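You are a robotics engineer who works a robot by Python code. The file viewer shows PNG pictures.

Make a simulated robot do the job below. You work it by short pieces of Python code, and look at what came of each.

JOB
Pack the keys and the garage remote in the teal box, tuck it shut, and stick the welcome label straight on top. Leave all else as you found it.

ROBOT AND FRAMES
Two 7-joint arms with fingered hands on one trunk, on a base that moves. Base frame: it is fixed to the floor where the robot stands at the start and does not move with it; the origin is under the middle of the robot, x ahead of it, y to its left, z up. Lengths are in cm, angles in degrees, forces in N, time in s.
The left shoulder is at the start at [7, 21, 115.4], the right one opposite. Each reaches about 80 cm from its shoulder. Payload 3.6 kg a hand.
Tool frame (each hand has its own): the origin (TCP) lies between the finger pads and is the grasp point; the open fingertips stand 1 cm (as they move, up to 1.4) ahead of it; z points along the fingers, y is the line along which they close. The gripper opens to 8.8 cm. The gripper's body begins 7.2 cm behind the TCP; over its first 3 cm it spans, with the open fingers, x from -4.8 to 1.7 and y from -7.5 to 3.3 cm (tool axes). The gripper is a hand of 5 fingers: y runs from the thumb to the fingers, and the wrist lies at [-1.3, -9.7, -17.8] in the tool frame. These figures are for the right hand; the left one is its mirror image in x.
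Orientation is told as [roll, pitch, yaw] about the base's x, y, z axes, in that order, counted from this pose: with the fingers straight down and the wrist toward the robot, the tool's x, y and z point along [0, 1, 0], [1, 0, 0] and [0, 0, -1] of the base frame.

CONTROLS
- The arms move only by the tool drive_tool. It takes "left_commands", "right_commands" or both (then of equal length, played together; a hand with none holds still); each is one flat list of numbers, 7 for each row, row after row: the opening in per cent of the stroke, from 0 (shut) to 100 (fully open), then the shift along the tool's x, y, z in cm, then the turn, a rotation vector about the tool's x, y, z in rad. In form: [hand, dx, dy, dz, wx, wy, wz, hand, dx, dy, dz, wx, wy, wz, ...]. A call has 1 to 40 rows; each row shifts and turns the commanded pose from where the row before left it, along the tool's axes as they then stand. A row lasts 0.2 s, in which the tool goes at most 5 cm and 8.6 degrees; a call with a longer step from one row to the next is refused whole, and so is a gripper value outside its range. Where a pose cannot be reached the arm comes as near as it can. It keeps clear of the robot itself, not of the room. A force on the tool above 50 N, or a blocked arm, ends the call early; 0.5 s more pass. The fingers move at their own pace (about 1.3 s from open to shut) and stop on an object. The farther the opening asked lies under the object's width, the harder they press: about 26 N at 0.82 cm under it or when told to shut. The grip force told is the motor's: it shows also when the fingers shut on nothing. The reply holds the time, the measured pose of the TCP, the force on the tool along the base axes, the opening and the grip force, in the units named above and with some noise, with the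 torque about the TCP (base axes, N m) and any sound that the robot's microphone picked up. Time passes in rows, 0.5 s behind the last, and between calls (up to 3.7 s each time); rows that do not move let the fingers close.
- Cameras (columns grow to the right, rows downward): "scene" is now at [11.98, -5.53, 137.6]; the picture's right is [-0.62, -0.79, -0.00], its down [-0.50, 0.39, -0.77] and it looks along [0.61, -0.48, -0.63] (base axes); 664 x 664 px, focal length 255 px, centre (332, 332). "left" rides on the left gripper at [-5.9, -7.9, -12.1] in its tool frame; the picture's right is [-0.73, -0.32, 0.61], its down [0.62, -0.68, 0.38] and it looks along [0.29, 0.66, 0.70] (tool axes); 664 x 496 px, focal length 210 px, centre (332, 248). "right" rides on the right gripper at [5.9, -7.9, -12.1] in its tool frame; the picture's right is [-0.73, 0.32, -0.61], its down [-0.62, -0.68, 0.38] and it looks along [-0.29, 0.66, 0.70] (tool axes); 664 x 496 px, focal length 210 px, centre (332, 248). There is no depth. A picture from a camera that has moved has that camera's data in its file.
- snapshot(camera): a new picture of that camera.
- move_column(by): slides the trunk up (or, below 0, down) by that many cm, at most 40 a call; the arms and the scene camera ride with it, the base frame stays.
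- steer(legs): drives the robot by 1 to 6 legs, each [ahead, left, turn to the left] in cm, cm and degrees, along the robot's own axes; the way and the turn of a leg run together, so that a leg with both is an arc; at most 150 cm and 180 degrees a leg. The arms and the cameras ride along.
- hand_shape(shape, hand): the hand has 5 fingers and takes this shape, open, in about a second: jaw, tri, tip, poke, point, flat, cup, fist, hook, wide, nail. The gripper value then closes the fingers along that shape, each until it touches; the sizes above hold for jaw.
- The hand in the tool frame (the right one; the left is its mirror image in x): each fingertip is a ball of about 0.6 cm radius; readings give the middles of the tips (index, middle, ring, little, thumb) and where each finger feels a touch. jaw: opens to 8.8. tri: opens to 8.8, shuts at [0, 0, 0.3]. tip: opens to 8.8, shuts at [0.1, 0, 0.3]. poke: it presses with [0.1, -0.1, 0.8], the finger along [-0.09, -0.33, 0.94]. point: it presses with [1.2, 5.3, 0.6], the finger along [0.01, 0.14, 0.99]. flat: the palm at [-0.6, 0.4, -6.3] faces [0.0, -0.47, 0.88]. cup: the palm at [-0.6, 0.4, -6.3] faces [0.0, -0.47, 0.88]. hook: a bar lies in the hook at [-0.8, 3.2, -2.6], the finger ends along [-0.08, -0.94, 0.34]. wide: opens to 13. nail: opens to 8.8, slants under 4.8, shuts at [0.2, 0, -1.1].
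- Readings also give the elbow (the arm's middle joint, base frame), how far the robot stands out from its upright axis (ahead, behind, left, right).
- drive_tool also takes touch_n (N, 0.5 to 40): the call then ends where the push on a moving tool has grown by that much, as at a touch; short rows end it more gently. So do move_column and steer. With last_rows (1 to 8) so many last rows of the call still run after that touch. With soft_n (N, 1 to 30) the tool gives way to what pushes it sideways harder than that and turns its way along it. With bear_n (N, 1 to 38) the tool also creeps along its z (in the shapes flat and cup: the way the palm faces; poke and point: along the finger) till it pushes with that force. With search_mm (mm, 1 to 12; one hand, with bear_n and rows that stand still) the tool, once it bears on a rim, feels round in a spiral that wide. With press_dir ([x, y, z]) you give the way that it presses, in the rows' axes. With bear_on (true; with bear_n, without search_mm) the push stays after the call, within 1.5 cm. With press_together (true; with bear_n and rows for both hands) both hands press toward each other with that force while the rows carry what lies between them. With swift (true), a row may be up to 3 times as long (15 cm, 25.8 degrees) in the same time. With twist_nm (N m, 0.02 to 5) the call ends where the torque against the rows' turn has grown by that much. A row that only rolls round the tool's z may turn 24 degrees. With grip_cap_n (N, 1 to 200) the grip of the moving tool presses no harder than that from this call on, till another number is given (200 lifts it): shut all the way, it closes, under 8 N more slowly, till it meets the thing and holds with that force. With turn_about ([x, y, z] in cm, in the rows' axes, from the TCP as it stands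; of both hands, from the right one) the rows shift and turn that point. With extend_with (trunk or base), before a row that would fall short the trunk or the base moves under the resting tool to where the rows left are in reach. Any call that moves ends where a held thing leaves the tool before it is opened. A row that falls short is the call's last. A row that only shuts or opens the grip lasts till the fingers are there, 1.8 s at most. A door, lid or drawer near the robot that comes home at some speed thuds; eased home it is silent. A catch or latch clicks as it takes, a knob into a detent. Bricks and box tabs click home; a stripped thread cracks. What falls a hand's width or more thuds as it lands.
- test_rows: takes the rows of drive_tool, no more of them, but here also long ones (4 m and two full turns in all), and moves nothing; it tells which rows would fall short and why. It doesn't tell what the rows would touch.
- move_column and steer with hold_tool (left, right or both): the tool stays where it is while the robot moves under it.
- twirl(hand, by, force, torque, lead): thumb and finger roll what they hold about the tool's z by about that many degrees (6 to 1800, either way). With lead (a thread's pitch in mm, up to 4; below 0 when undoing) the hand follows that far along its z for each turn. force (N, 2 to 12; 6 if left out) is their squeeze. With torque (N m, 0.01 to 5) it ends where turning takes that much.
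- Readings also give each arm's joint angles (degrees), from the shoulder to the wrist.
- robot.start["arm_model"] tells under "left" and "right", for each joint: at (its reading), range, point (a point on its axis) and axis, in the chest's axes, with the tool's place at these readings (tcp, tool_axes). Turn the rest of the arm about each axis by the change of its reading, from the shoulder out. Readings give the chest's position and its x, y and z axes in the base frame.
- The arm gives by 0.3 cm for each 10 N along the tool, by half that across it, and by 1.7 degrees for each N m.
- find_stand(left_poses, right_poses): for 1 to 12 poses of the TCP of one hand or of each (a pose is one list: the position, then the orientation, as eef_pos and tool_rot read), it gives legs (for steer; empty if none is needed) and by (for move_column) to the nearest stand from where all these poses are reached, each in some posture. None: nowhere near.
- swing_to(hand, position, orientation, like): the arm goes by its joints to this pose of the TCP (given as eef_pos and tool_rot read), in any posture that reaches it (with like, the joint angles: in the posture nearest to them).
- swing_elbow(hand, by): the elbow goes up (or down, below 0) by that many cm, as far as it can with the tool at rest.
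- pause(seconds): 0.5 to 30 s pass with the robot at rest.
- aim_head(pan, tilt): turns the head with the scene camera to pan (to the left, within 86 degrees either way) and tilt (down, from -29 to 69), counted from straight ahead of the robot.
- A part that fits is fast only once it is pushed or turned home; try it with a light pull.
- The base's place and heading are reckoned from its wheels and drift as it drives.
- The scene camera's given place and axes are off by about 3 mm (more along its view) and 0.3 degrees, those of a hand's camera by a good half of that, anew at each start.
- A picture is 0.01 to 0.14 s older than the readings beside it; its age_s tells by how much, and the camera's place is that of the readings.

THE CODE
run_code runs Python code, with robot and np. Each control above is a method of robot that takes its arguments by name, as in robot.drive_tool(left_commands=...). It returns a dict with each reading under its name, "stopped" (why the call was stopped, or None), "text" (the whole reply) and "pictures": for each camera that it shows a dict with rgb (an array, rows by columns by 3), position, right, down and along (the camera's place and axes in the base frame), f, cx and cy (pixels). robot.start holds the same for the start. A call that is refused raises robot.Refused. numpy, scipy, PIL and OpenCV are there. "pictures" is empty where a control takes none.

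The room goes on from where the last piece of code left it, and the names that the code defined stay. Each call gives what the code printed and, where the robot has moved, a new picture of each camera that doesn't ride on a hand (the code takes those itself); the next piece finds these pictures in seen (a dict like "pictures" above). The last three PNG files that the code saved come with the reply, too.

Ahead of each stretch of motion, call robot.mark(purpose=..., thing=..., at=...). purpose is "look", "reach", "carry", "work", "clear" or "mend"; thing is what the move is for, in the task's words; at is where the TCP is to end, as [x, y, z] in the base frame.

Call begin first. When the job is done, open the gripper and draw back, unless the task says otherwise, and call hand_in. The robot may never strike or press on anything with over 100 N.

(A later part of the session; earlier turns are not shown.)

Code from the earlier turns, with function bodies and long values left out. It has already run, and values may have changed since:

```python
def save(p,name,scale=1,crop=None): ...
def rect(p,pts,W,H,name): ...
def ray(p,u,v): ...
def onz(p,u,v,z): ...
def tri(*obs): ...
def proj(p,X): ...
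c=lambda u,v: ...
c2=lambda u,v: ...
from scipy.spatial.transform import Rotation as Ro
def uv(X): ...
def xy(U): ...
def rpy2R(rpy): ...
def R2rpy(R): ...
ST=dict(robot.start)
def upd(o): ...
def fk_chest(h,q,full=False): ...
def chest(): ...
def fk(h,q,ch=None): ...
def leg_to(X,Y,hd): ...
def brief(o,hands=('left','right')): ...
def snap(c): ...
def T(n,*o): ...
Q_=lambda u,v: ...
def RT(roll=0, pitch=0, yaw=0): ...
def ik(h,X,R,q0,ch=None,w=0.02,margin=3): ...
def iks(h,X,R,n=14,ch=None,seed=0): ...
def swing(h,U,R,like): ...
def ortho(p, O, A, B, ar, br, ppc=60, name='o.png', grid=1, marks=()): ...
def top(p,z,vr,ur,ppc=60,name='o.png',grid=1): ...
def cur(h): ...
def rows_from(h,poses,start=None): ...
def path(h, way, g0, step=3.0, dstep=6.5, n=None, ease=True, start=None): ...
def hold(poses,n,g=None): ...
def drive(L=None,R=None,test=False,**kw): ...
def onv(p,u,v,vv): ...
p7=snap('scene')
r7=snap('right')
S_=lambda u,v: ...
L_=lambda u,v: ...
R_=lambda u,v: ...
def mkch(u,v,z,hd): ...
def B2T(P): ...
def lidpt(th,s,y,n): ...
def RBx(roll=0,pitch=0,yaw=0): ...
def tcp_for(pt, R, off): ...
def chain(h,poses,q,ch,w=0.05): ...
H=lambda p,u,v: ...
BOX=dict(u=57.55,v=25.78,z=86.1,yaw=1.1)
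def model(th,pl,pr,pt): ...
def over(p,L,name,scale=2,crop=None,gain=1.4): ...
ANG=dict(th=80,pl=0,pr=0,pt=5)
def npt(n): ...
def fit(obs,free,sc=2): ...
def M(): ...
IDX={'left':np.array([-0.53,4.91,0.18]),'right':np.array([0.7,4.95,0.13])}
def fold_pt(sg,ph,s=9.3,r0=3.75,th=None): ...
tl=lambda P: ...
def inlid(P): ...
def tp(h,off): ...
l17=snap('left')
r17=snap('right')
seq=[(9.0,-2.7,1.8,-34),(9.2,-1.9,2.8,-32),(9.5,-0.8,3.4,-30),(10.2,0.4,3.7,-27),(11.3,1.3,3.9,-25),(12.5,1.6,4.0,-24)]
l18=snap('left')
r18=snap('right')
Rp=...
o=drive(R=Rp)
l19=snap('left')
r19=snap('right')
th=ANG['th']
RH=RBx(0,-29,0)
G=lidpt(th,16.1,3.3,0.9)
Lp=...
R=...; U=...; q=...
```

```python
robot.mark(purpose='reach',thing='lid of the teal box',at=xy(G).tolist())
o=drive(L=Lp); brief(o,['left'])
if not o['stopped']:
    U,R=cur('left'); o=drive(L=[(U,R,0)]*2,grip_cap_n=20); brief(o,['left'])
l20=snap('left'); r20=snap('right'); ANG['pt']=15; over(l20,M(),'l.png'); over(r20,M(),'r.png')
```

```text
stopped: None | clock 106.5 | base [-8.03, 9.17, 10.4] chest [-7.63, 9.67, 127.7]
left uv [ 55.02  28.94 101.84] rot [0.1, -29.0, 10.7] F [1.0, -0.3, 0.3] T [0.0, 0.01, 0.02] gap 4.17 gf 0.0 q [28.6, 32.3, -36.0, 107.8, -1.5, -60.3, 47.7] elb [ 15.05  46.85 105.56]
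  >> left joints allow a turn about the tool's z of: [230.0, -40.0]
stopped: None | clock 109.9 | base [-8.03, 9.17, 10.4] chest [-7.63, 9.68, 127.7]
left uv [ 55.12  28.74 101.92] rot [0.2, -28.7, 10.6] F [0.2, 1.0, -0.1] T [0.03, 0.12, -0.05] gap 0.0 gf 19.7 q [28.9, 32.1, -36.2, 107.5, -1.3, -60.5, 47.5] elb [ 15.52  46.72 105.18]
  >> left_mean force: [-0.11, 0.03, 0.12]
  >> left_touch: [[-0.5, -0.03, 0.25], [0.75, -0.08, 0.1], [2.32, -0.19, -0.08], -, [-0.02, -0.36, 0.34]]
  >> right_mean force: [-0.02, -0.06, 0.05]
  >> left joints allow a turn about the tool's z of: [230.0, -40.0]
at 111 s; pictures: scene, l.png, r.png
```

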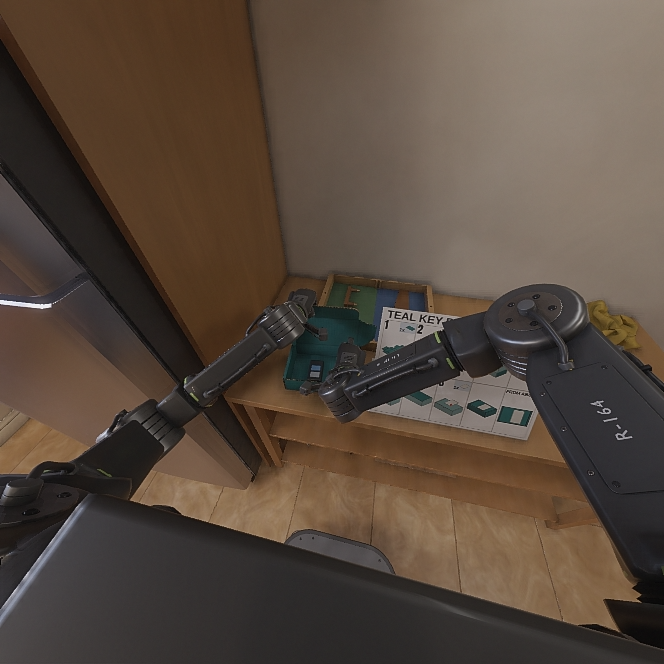

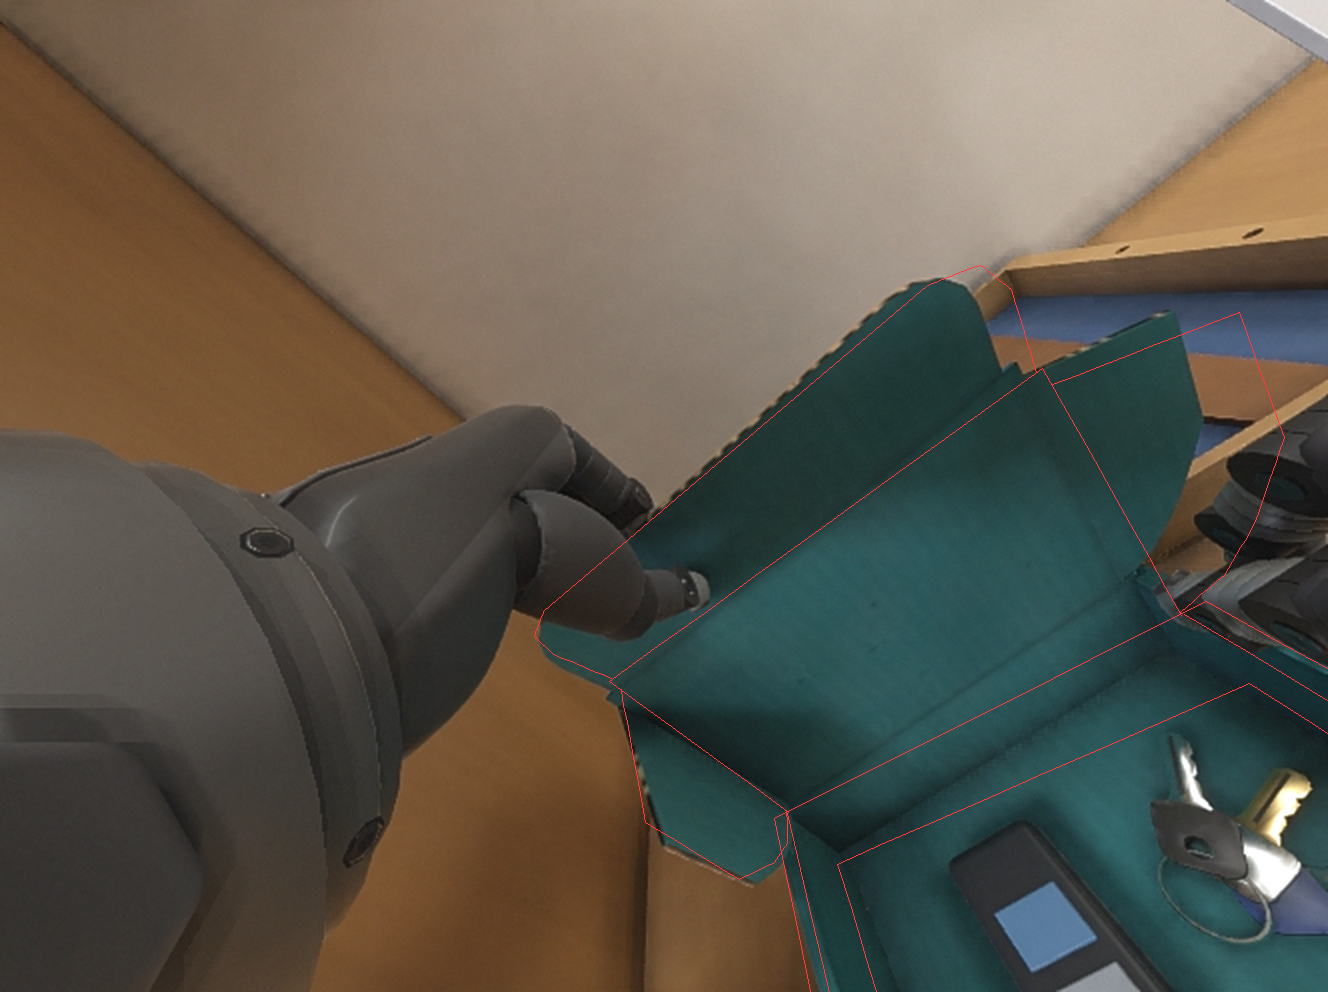

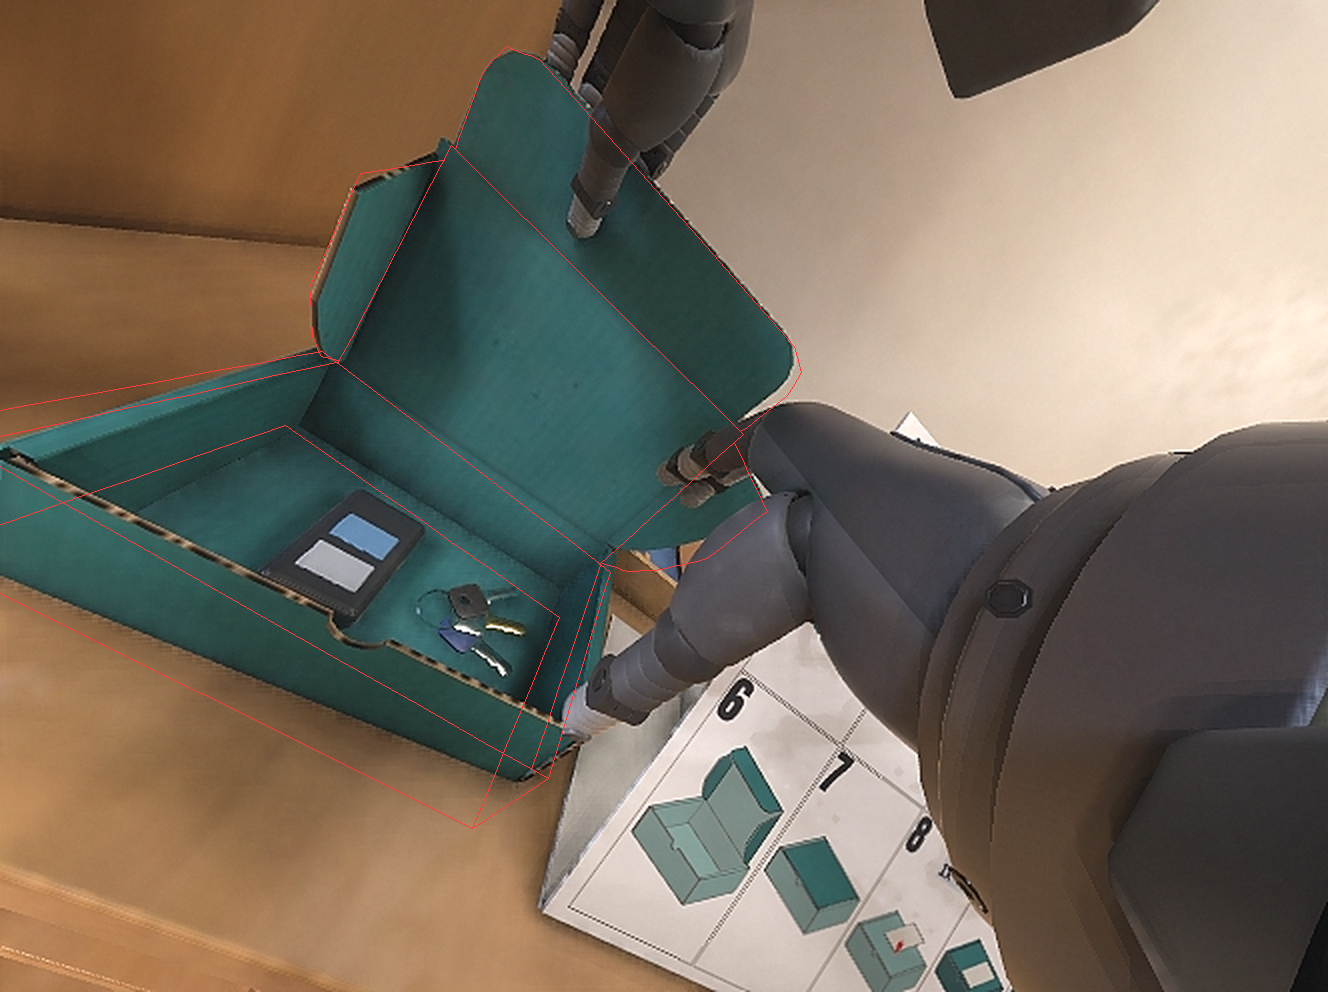

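```python
fit([(l20,'tcR',1018,363),(l20,'tcL',607,696),(l20,'wmR',1203,420),(l20,'wtR',1170,311),(l20,'wtL',665,845),(l20,'wmL',754,883),(l20,'BRt',1152,560),
     (r20,'BLt',318,347),(r20,'tcL',442,137),(r20,'wtL',354,190),(r20,'wmL',314,300),(r20,'FRb',524,783),(r20,'BRt',614,548)],['u','v','yaw','th','pl','pr'])
robot.mark(purpose='carry',thing='teal box',at=xy([53.8,33.3,101.9]).tolist())
U,R=cur('left'); Rn=Ro.from_euler('z',-7,degrees=True).as_matrix()@R
Lp=path('left',[(U+[-1.3,4.5,0.0],Rn,0)],0,step=0.7)
o=drive(L=hold(Lp,2)); brief(o,['left'])
l20=snap('left'); r20=snap('right'); BOX['v']+=4.5;BOX['u']-=1.5;BOX['yaw']-=7; over(l20,M(),'l.png'); over(r20,M(),'r.png')
```

```text
{'u': 57.45, 'v': 25.69, 'z': 86.1, 'yaw': 7.29, 'th': 84.97, 'pl': 90.67, 'pr': 0.77, 'pt': 15} res px [1.5 0.7 0.7 0.5 0.7 2.1 4.1 2.9 2.1 0.6 1.4 2.3 2.4]
stopped: None | clock 114.0 | base [-8.03, 9.17, 10.4] chest [-7.64, 9.68, 127.7]
left uv [ 53.88  33.19 102.09] rot [0.3, -28.9, 3.5] F [0.5, -1.6, 0.0] T [-0.06, 0.13, 0.1] gap 0.0 gf 19.5 q [25.9, 43.6, -33.4, 109.7, 11.2, -49.5, 42.9] elb [ 12.6   51.87 107.77]
  >> left_mean force: [0.27, -0.66, -0.25]
  >> left_touch: [[-0.65, 0.09, 0.35], [0.73, -0.15, 0.07], [2.07, -0.52, -0.23], -, [-0.09, -0.38, 0.37]]
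  >> right_mean force: [0.5, -0.24, 0.23]
  >> left joints allow a turn about the tool's z of: [40.0, -60.0]
at 115 s; pictures: scene, l.png, r.png
```

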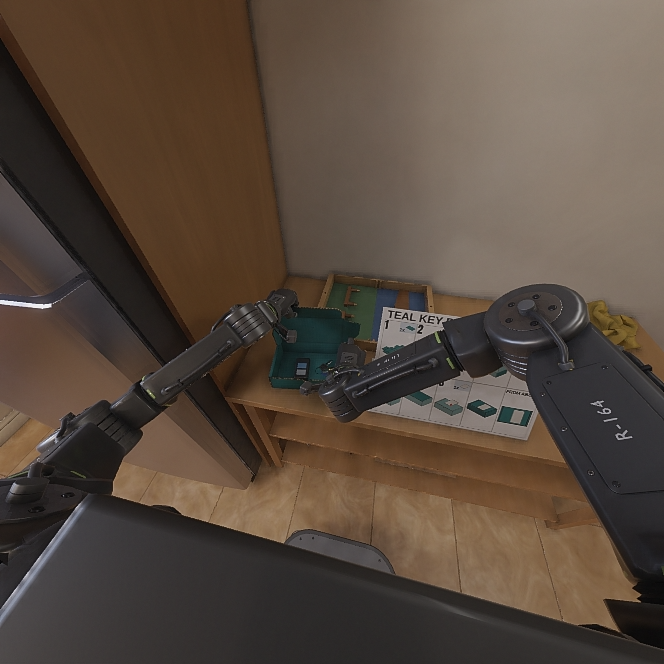

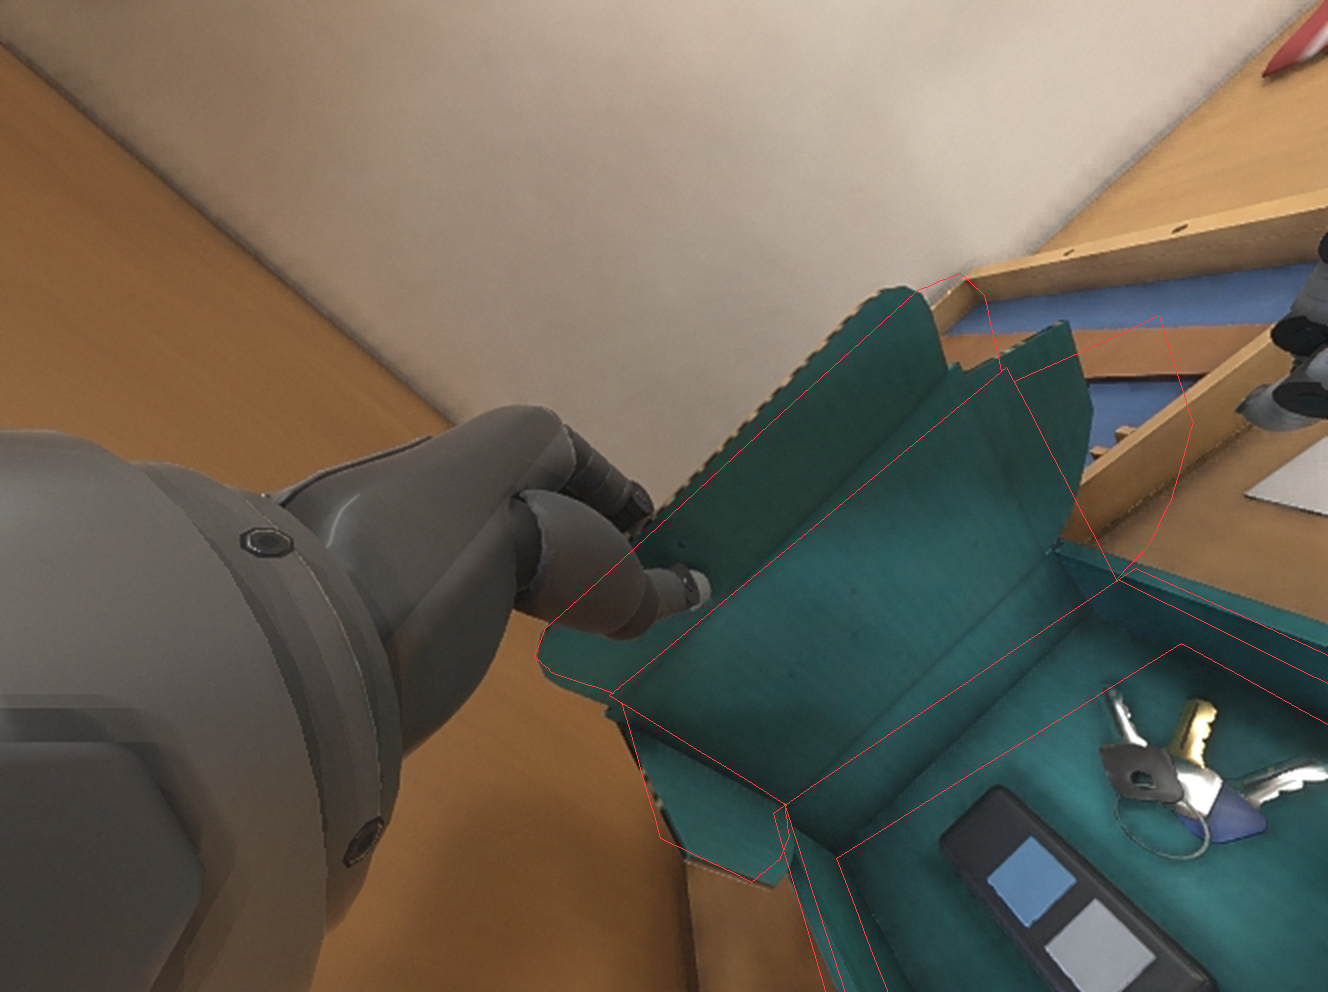

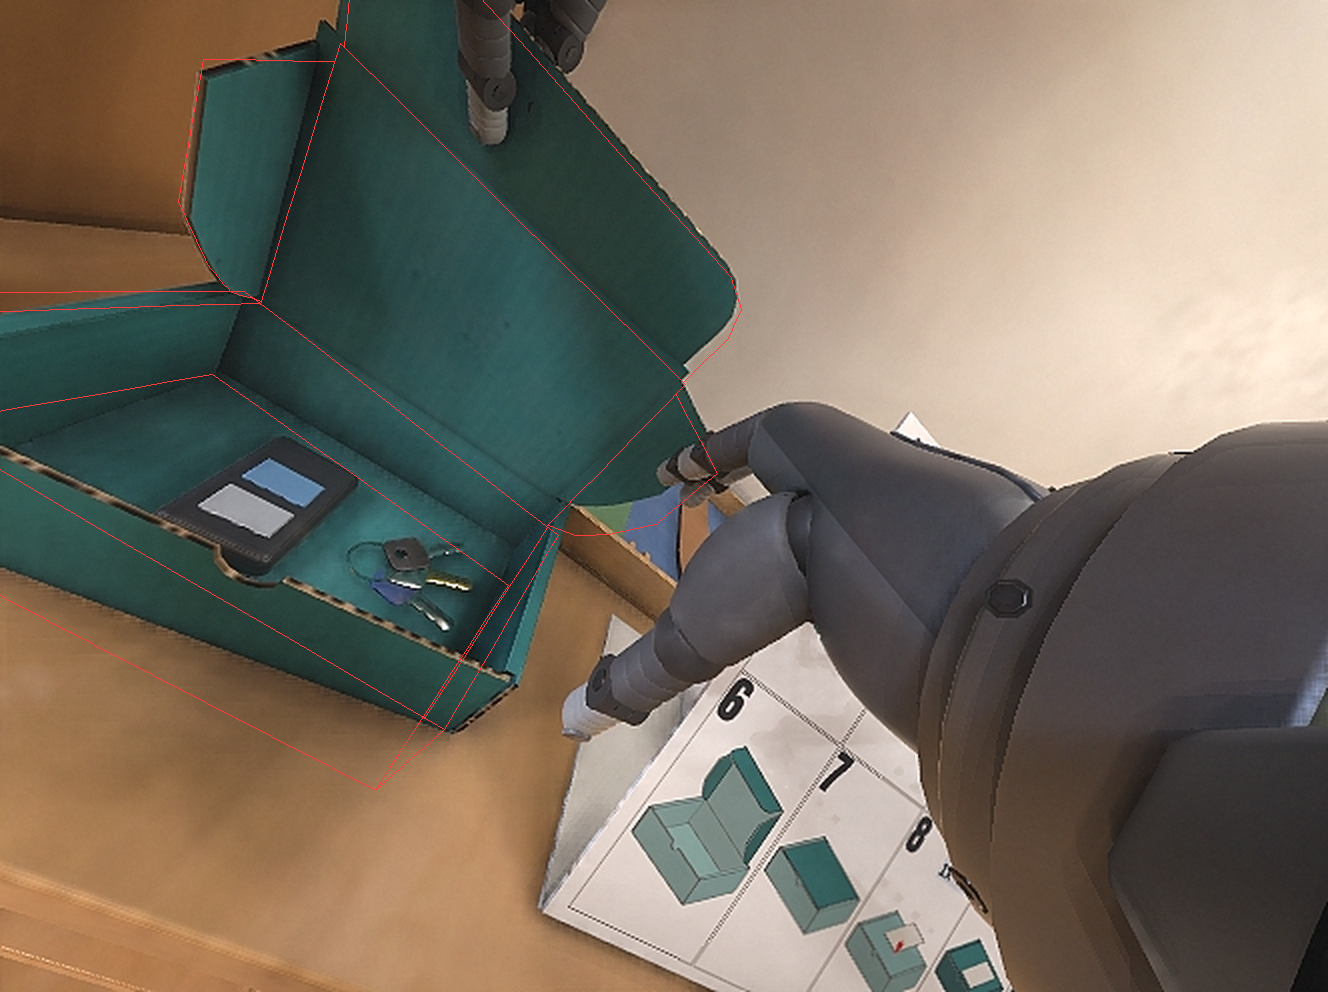

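```python
fit([(l20,'tcR',957,362),(l20,'tcL',606,715),(l20,'wmR',1093,408),(l20,'wtR',1068,320),(l20,'wtL',686,857),(l20,'wmL',775,887),(l20,'BRt',1063,538),
     (r20,'BLt',215,281),(r20,'tcL',323,19),(r20,'wtL',203,74),(r20,'wmL',186,209),(r20,'FRb',453,735),(r20,'FRt',521,684),(r20,'BRt',571,503),(r20,'tcR',690,374)],['u','v','yaw','th','pl','pr'])
over(l20,M(),'l.png'); over(r20,M(),'r.png')
print([ (n,npt(n)) for n in ('wtR','FRt','FLt','BRt','tcR')])
```

```text
{'u': 57.11, 'v': 30.56, 'z': 86.1, 'yaw': 10.26, 'th': 83.0, 'pl': 90.99, 'pr': 3.4, 'pt': 15} res px [2.6 0.9 4.6 3.6 1.2 3.5 3.7 5.4 5.1 1.9 5.1 1.7 0.4 3.4 2.1]
[('wtR', array([58.11, 15.91, 96.93])), ('FRt', array([45.45, 17.48, 86.1 ])), ('FLt', array([41.6 , 38.73, 86.1 ])), ('BRt', array([59.03, 19.93, 86.1 ])), ('tcR', array([57.25, 20.58, 99.4 ]))]
at 115 s; pictures: l.png, r.png
```

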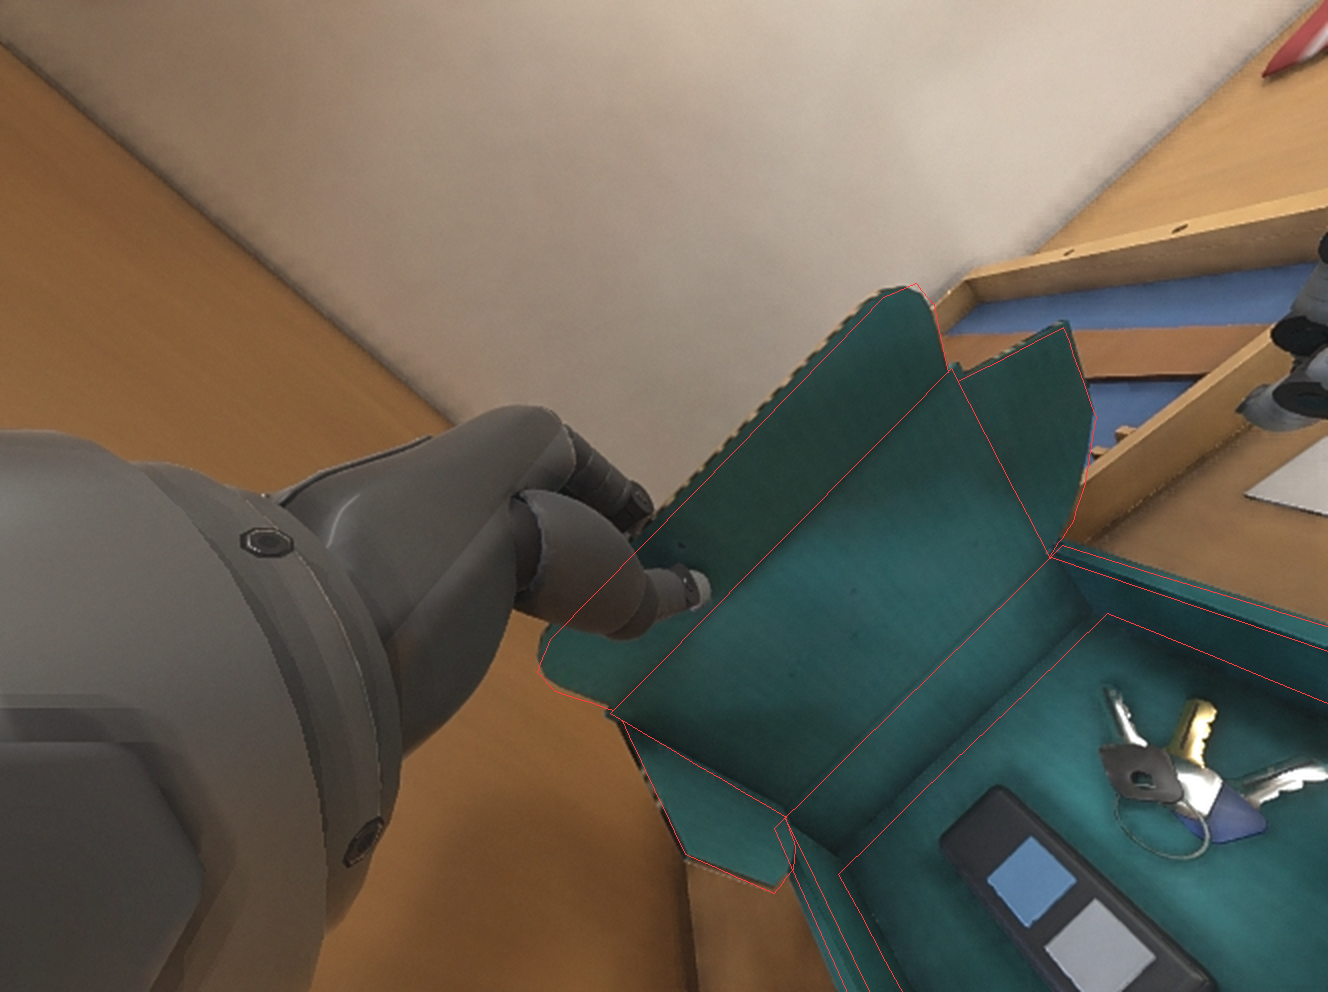

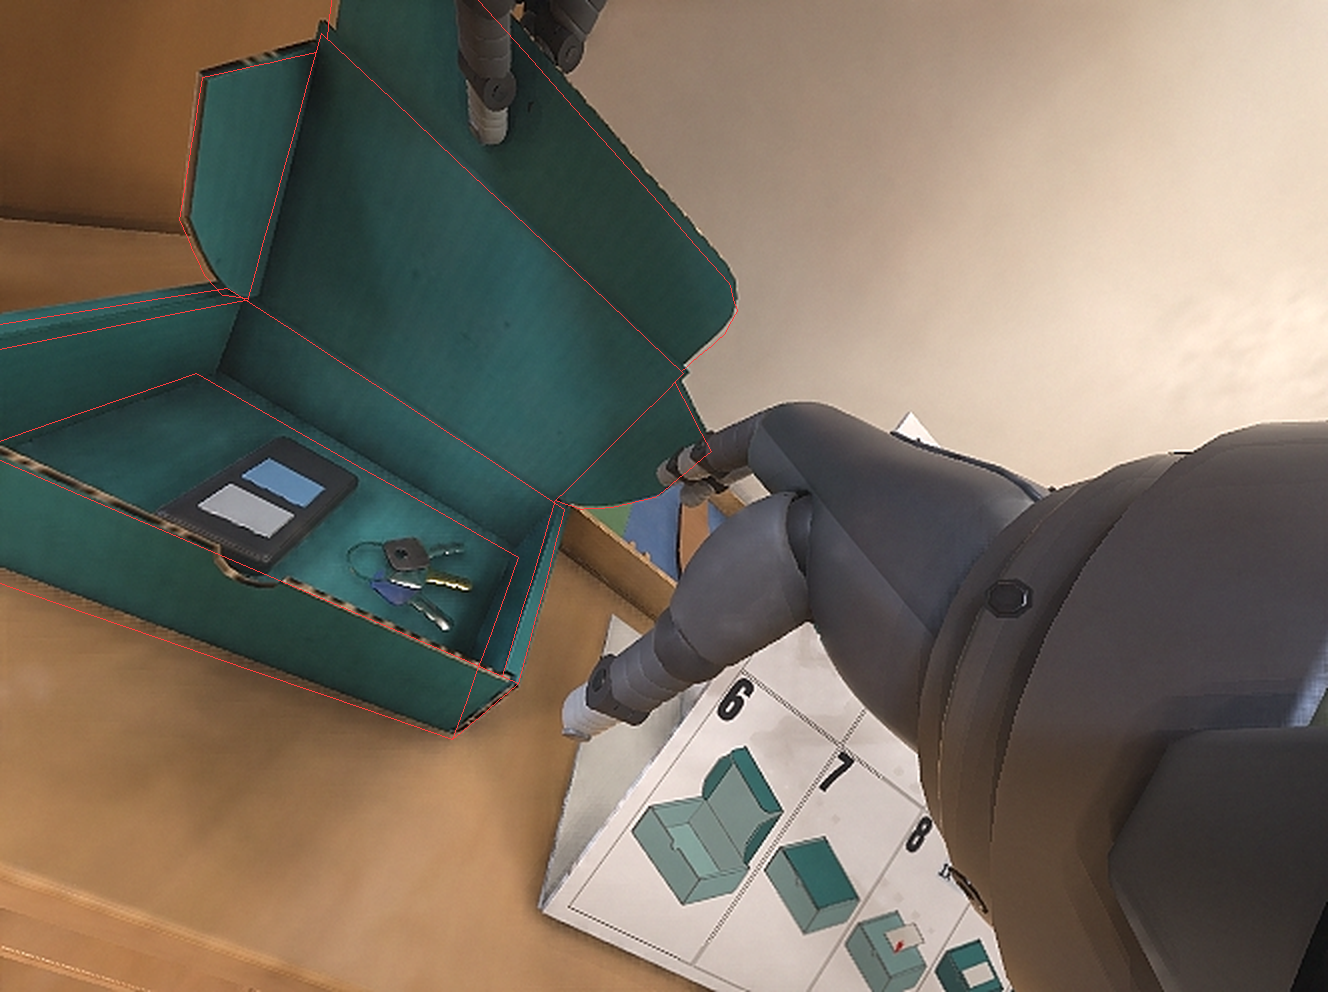

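```python
robot.mark(purpose='work',thing='lid of the teal box',at=ST['left_eef_pos'])
o=upd(robot.drive_tool(left_commands=[0,0,0,0.1,0,0,0]+[0,0,0,0,0,0,0]*4,bear_n=7,bear_on=True,press_dir=[0,-0.33,0.944])); brief(o,['left'])
robot.mark(purpose='reach',thing='right side flap of the lid',at=xy([54.6,16.7,93.6]).tolist())
o=upd(robot.swing_elbow(hand='right',by=-16)); brief(o)
l21=snap('left'); r21=snap('right'); over(l21,M(),'l.png'); over(r21,M(),'r.png')
```

```text
stopped: None | clock 117.2 | base [-8.03, 9.17, 10.4] chest [-7.72, 9.72, 127.58]
left uv [ 53.94  33.27 101.59] rot [0.5, -29.1, 3.7] F [-1.4, 0.1, 7.1] T [-0.01, 0.08, 0.03] gap 0.0 gf 20.0 q [25.5, 43.2, -33.4, 108.8, 10.5, -48.5, 42.9] elb [ 12.78  51.72 107.54]
  >> left_mean force: [-0.62, 0.15, 4.58]
  >> left_still pressing with: 7
  >> left_touch: [[-0.62, 0.13, 0.38], [0.82, -0.21, 0.07], [2.21, -0.5, -0.14], -, [-0.08, -0.37, 0.29]]
  >> right_mean force: [-0.25, -0.22, 0.09]
  >> left joints allow a turn about the tool's z of: [40.0, -60.0]
stopped: None | clock 118.2 | base [-8.03, 9.17, 10.4] chest [-7.78, 9.67, 127.07]
left uv [ 53.93  33.28 101.59] rot [0.3, -29.1, 3.5] F [-0.7, 0.6, 6.4] T [0.01, 0.1, 0.04] gap 0.0 gf 20.1 q [26.1, 43.5, -33.3, 109.5, 11.2, -49.2, 42.7] elb [ 12.76  51.94 106.97]
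right uv [44.98 17.61 95.09] rot [0.3, -24.1, 12.0] F [0.7, 0.2, 0.3] T [0.01, -0.01, 0.04] gap 8.16 gf 0.0 q [90.8, -0.6, -128.5, 101.0, 22.1, -81.0, 128.9] elb [ 31.67  -7.3  125.95]
  >> left_still pressing with: 7
  >> left_touch: [[-0.65, 0.18, 0.36], [0.76, -0.16, 0.13], [2.31, -0.5, -0.11], -, [0.05, -0.3, 0.27]]
  >> right hand out of reach, approached as far as the arm can: row 1
at 120 s; pictures: scene, l.png, r.png
```

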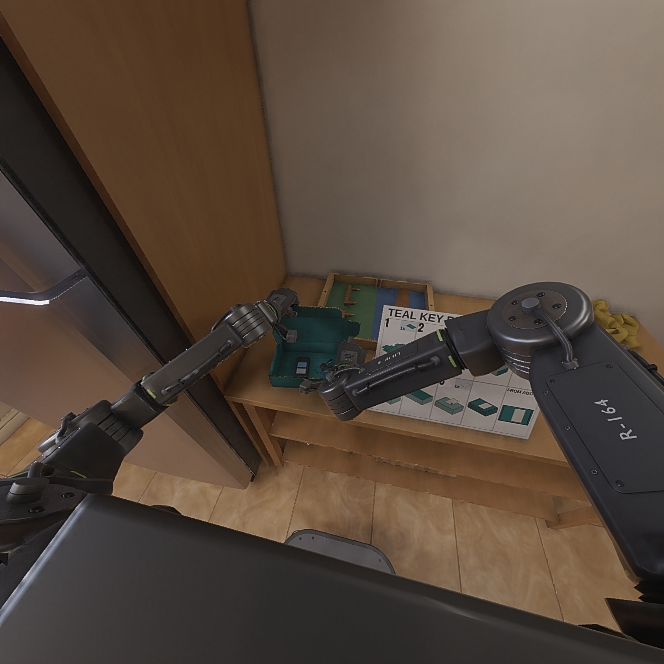

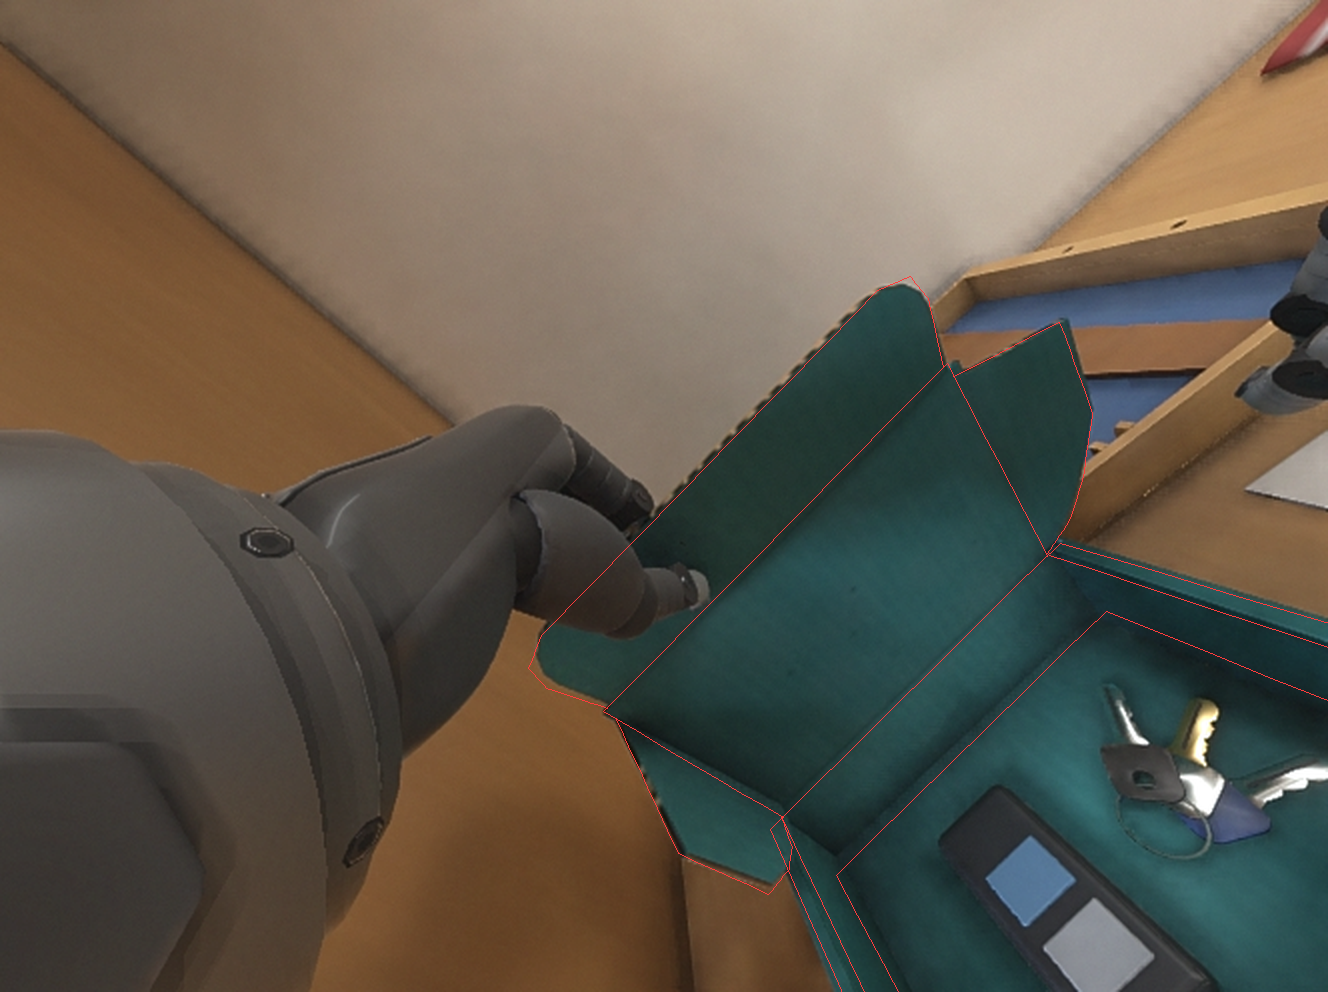

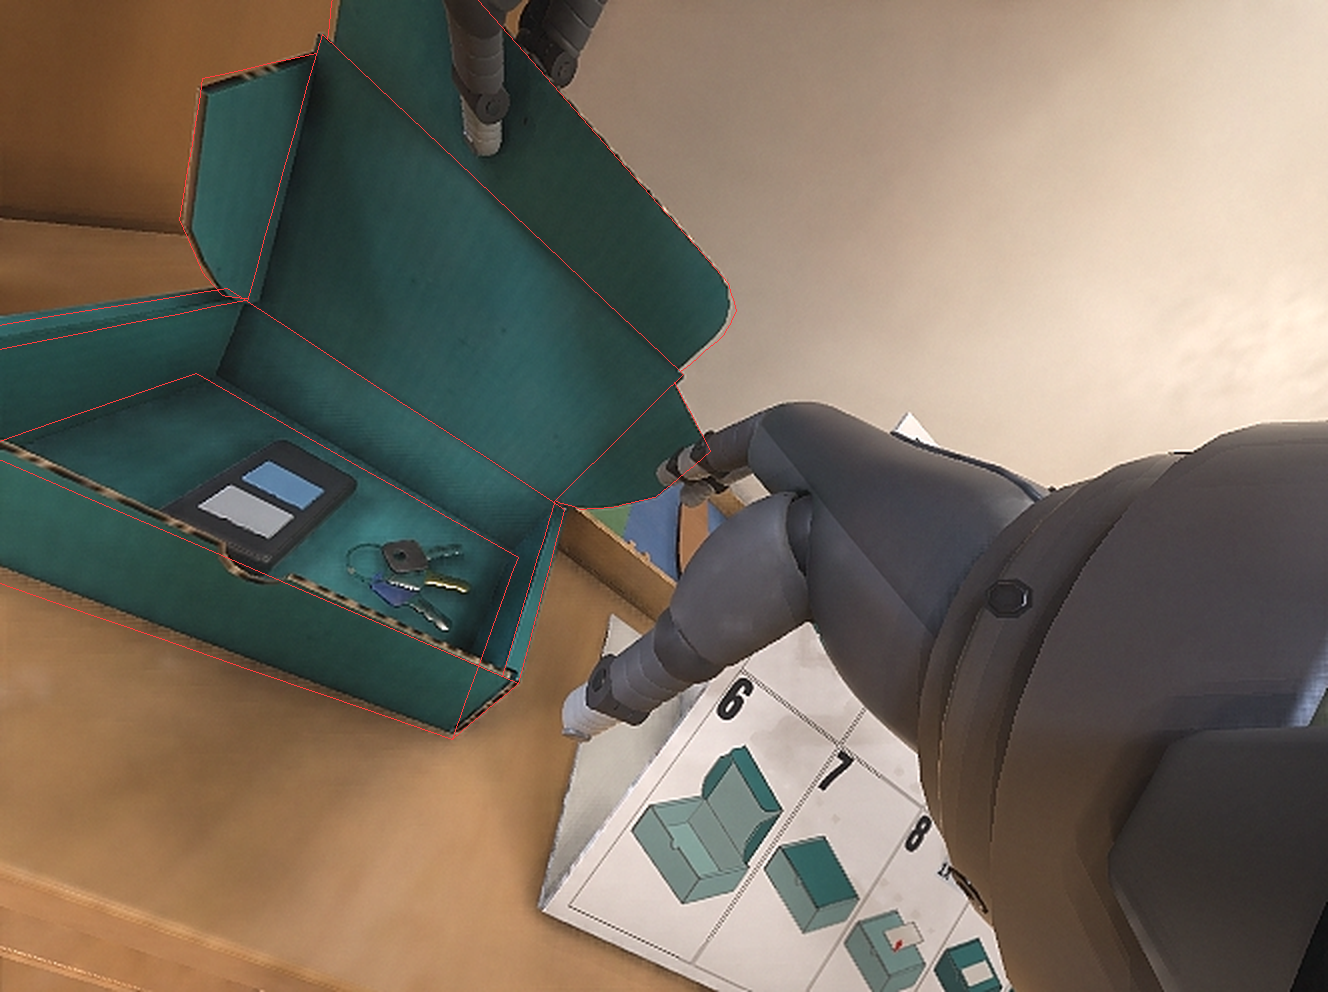

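```python
th=ANG['th']
RR=RT(0,-20,0)
tr=lambda P,R=RR:tcp_for(P,R,IDX['right'])
Rp0=path('right',[(tr(lidpt(th,13.6,-13.0,2.5)),RR,100),(tr(lidpt(th,13.5,-13.3,-1.4)),RR,100),(tr(lidpt(th,9.4,-13.45,-1.5)),RR,100)],100,step=1.6)
Rp1=[(tr(fold_pt(-1,ph,r0=3.65)),RR,100) for ph in (0,10,22,34,46,58,70)]
seq=[(9.4,1.2,2.45,-20),(9.4,0.3,2.8,-21),(9.3,-0.5,2.85,-23),(9.2,-1.4,2.6,-26),(9.0,-2.2,2.1,-29),(9.0,-2.8,1.5,-32),(9.0,-3.1,1.0,-34),(9.0,-3.2,0.65,-35)]
Rp2=[(tr(lidpt(th,s,-9.8-b,n),RT(0,pi,2)),RT(0,pi,2),100) for s,b,n,pi in seq]
print(drive(R=Rp0+Rp1+Rp2,test=True)['text'])
q=ST['right_joint angles']
for U,R,g in (Rp0+Rp1+Rp2)[::3]:
    q,e,a=ik('right',xy(U),R,q,w=0.05,margin=0.5); pts=fk('right',q)[2]
    print(U,q.round(0),round(e,2),uv(pts[3]).round(0),uv(pts[5]).round(0),'cam',(U+uv(R@[5.9,-7.9,-12.1])).round(0))
print('left cam',tp('left',[-5.9,-7.9,-12.1]))
```

```text
every row is in reach
right fingertips at the last pose, as now bent (base frame): [[51.9, 32.9, 95.0], [52.3, 31.4, 94.9], [45.3, 28.6, 95.7], [45.0, 27.6, 96.2], [44.0, 30.4, 89.4]]
[45.49 17.38 95.46] [  91.    0. -128.  100.   23.  -80.  128.] 0.0 [ 32.  -7. 126.] [ 30.  15. 108.] cam [ 33.  23. 103.]
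[49.28 16.4  97.39] [  94.    3. -126.   96.   28.  -73.  122.] 0.0 [ 32.  -9. 128.] [ 34.  15. 111.] cam [ 38.  22. 106.]
[54.1  16.69 98.08] [  94.    1. -125.   84.   32.  -64.  116.] 0.0 [ 32.  -8. 128.] [ 39.  15. 111.] cam [ 43.  23. 107.]
[55.13 16.7  94.97] [  90.   -0. -127.   78.   30.  -61.  116.] 0.0 [ 32.  -7. 125.] [ 40.  15. 108.] cam [ 44.  23. 104.]
[53.91 16.44 93.79] [  88.    0. -127.   80.   28.  -63.  119.] 0.0 [ 32.  -7. 125.] [ 39.  15. 107.] cam [ 42.  22. 102.]
[51.79 16.81 93.54] [  89.    0. -127.   84.   27.  -67.  121.] 0.0 [ 32.  -7. 125.] [ 37.  16. 107.] cam [ 40.  23. 102.]
[50.88 18.24 93.56] [  88.   -1. -127.   85.   27.  -67.  121.] 0.0 [ 31.  -7. 125.] [ 36.  16. 107.] cam [ 39.  24. 102.]
[50.48 20.78 92.86] [  85.   -7. -129.   81.   21.  -72.  125.] 0.0 [ 31.  -4. 123.] [ 34.  19. 105.] cam [ 38.  26. 100.]
[52.1  22.75 92.25] [  81.  -12. -132.   71.   15.  -73.  128.] 0.0 [ 30.  -1. 120.] [ 34.  21. 102.] cam [39. 28. 98.]
left cam [ 40.61  28.68 108.29]
at 122 s; pictures: scene
```

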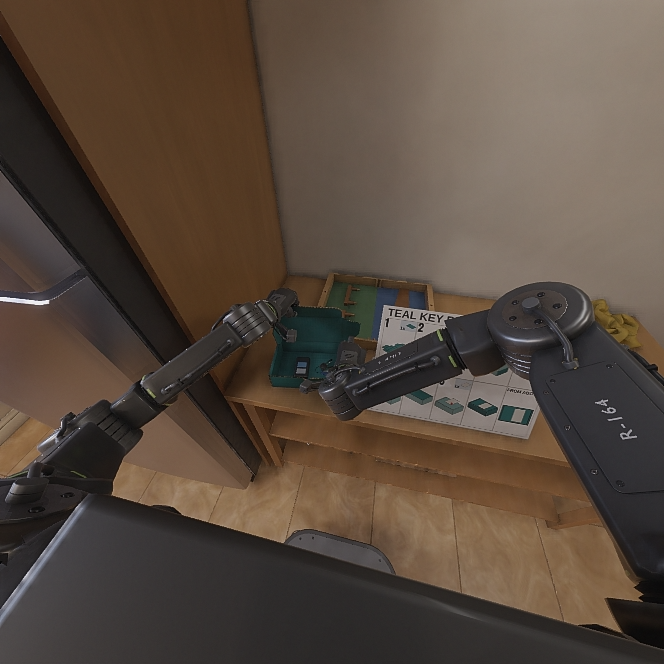

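```python
o=drive(R=Rp0); brief(o,['right'])
if not o['stopped']:
    o=upd(robot.swing_elbow(hand='right',by=-19)); brief(o,['right'])
    robot.mark(purpose='work',thing='right side flap of the lid',at=xy(Rp2[-1][0]).tolist())
    print(drive(R=Rp1+Rp2,test=True)['text'].split('\n')[0])
    o=drive(R=Rp1); brief(o)
l22=snap('left'); r22=snap('right'); ANG['pr']=62; over(l22,M(),'l.png'); over(r22,M(),'r.png')
```

```text
stopped: None | clock 126.9 | base [-8.03, 9.17, 10.4] chest [-7.65, 9.7, 127.21]
right uv [54.95 16.67 94.09] rot [-0.2, -19.7, 9.6] F [0.0, -0.7, 0.1] T [0.01, 0.0, 0.02] gap 8.08 gf 0.1 q [82.0, 3.1, -116.9, 77.3, 23.6, -65.3, 108.5] elb [ 31.33  -9.15 121.72]
  >> left_still pressing with: 7
  >> left_touch: [[-0.45, 0.09, 0.29], [0.79, -0.24, 0.1], [2.14, -0.48, -0.28], -, [0.11, -0.34, 0.3]]
  >> right joints allow a turn about the tool's z of: [60.0, -80.0]
stopped: None | clock 129.0 | base [-8.03, 9.16, 10.4] chest [-7.71, 9.67, 127.05]
right uv [54.95 16.65 94.09] rot [-0.1, -19.5, 9.6] F [-0.4, 0.3, -0.5] T [-0.02, -0.01, 0.01] gap 8.03 gf 0.1 q [33.2, -5.7, -43.8, 77.4, -22.4, -65.7, 50.1] elb [ 19.31  -5.04 103.15]
  >> left_still pressing with: 7
  >> left_touch: [[-0.59, 0.17, 0.25], [0.8, -0.24, 0.12], [2.24, -0.53, -0.3], -, [0.14, -0.46, 0.36]]
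every row is in reach
stopped: None | clock 131.7 | base [-8.03, 9.16, 10.4] chest [-7.84, 9.61, 127.09]
left uv [ 53.86  33.35 101.27] rot [0.4, -29.1, 3.2] F [-3.1, 4.3, 5.5] T [0.0, 0.11, -0.11] gap 0.0 gf 20.1 q [25.9, 43.7, -33.5, 108.9, 11.3, -48.4, 42.6] elb [ 12.69  51.84 107.13]
right uv [50.86 17.45 93.61] rot [0.1, -20.2, 9.0] F [3.2, -5.1, 1.9] T [0.26, 0.05, -0.2] gap 7.95 gf 0.0 q [31.2, -1.5, -52.6, 85.4, -23.0, -72.1, 57.7] elb [ 18.45  -6.65 101.99]
  >> left_still pressing with: 7
  >> left_touch: [[-0.47, -0.06, 0.25], [0.75, -0.22, 0.08], [2.3, -0.17, -0.11], -, [0.24, -0.44, 0.24]]
  >> right_touch: [[1.01, 3.56, -2.61], -, -, -, -]
  >> right joints allow a turn about the tool's z of: [20.0, -150.0]
at 133 s; pictures: scene, l.png, r.png
```

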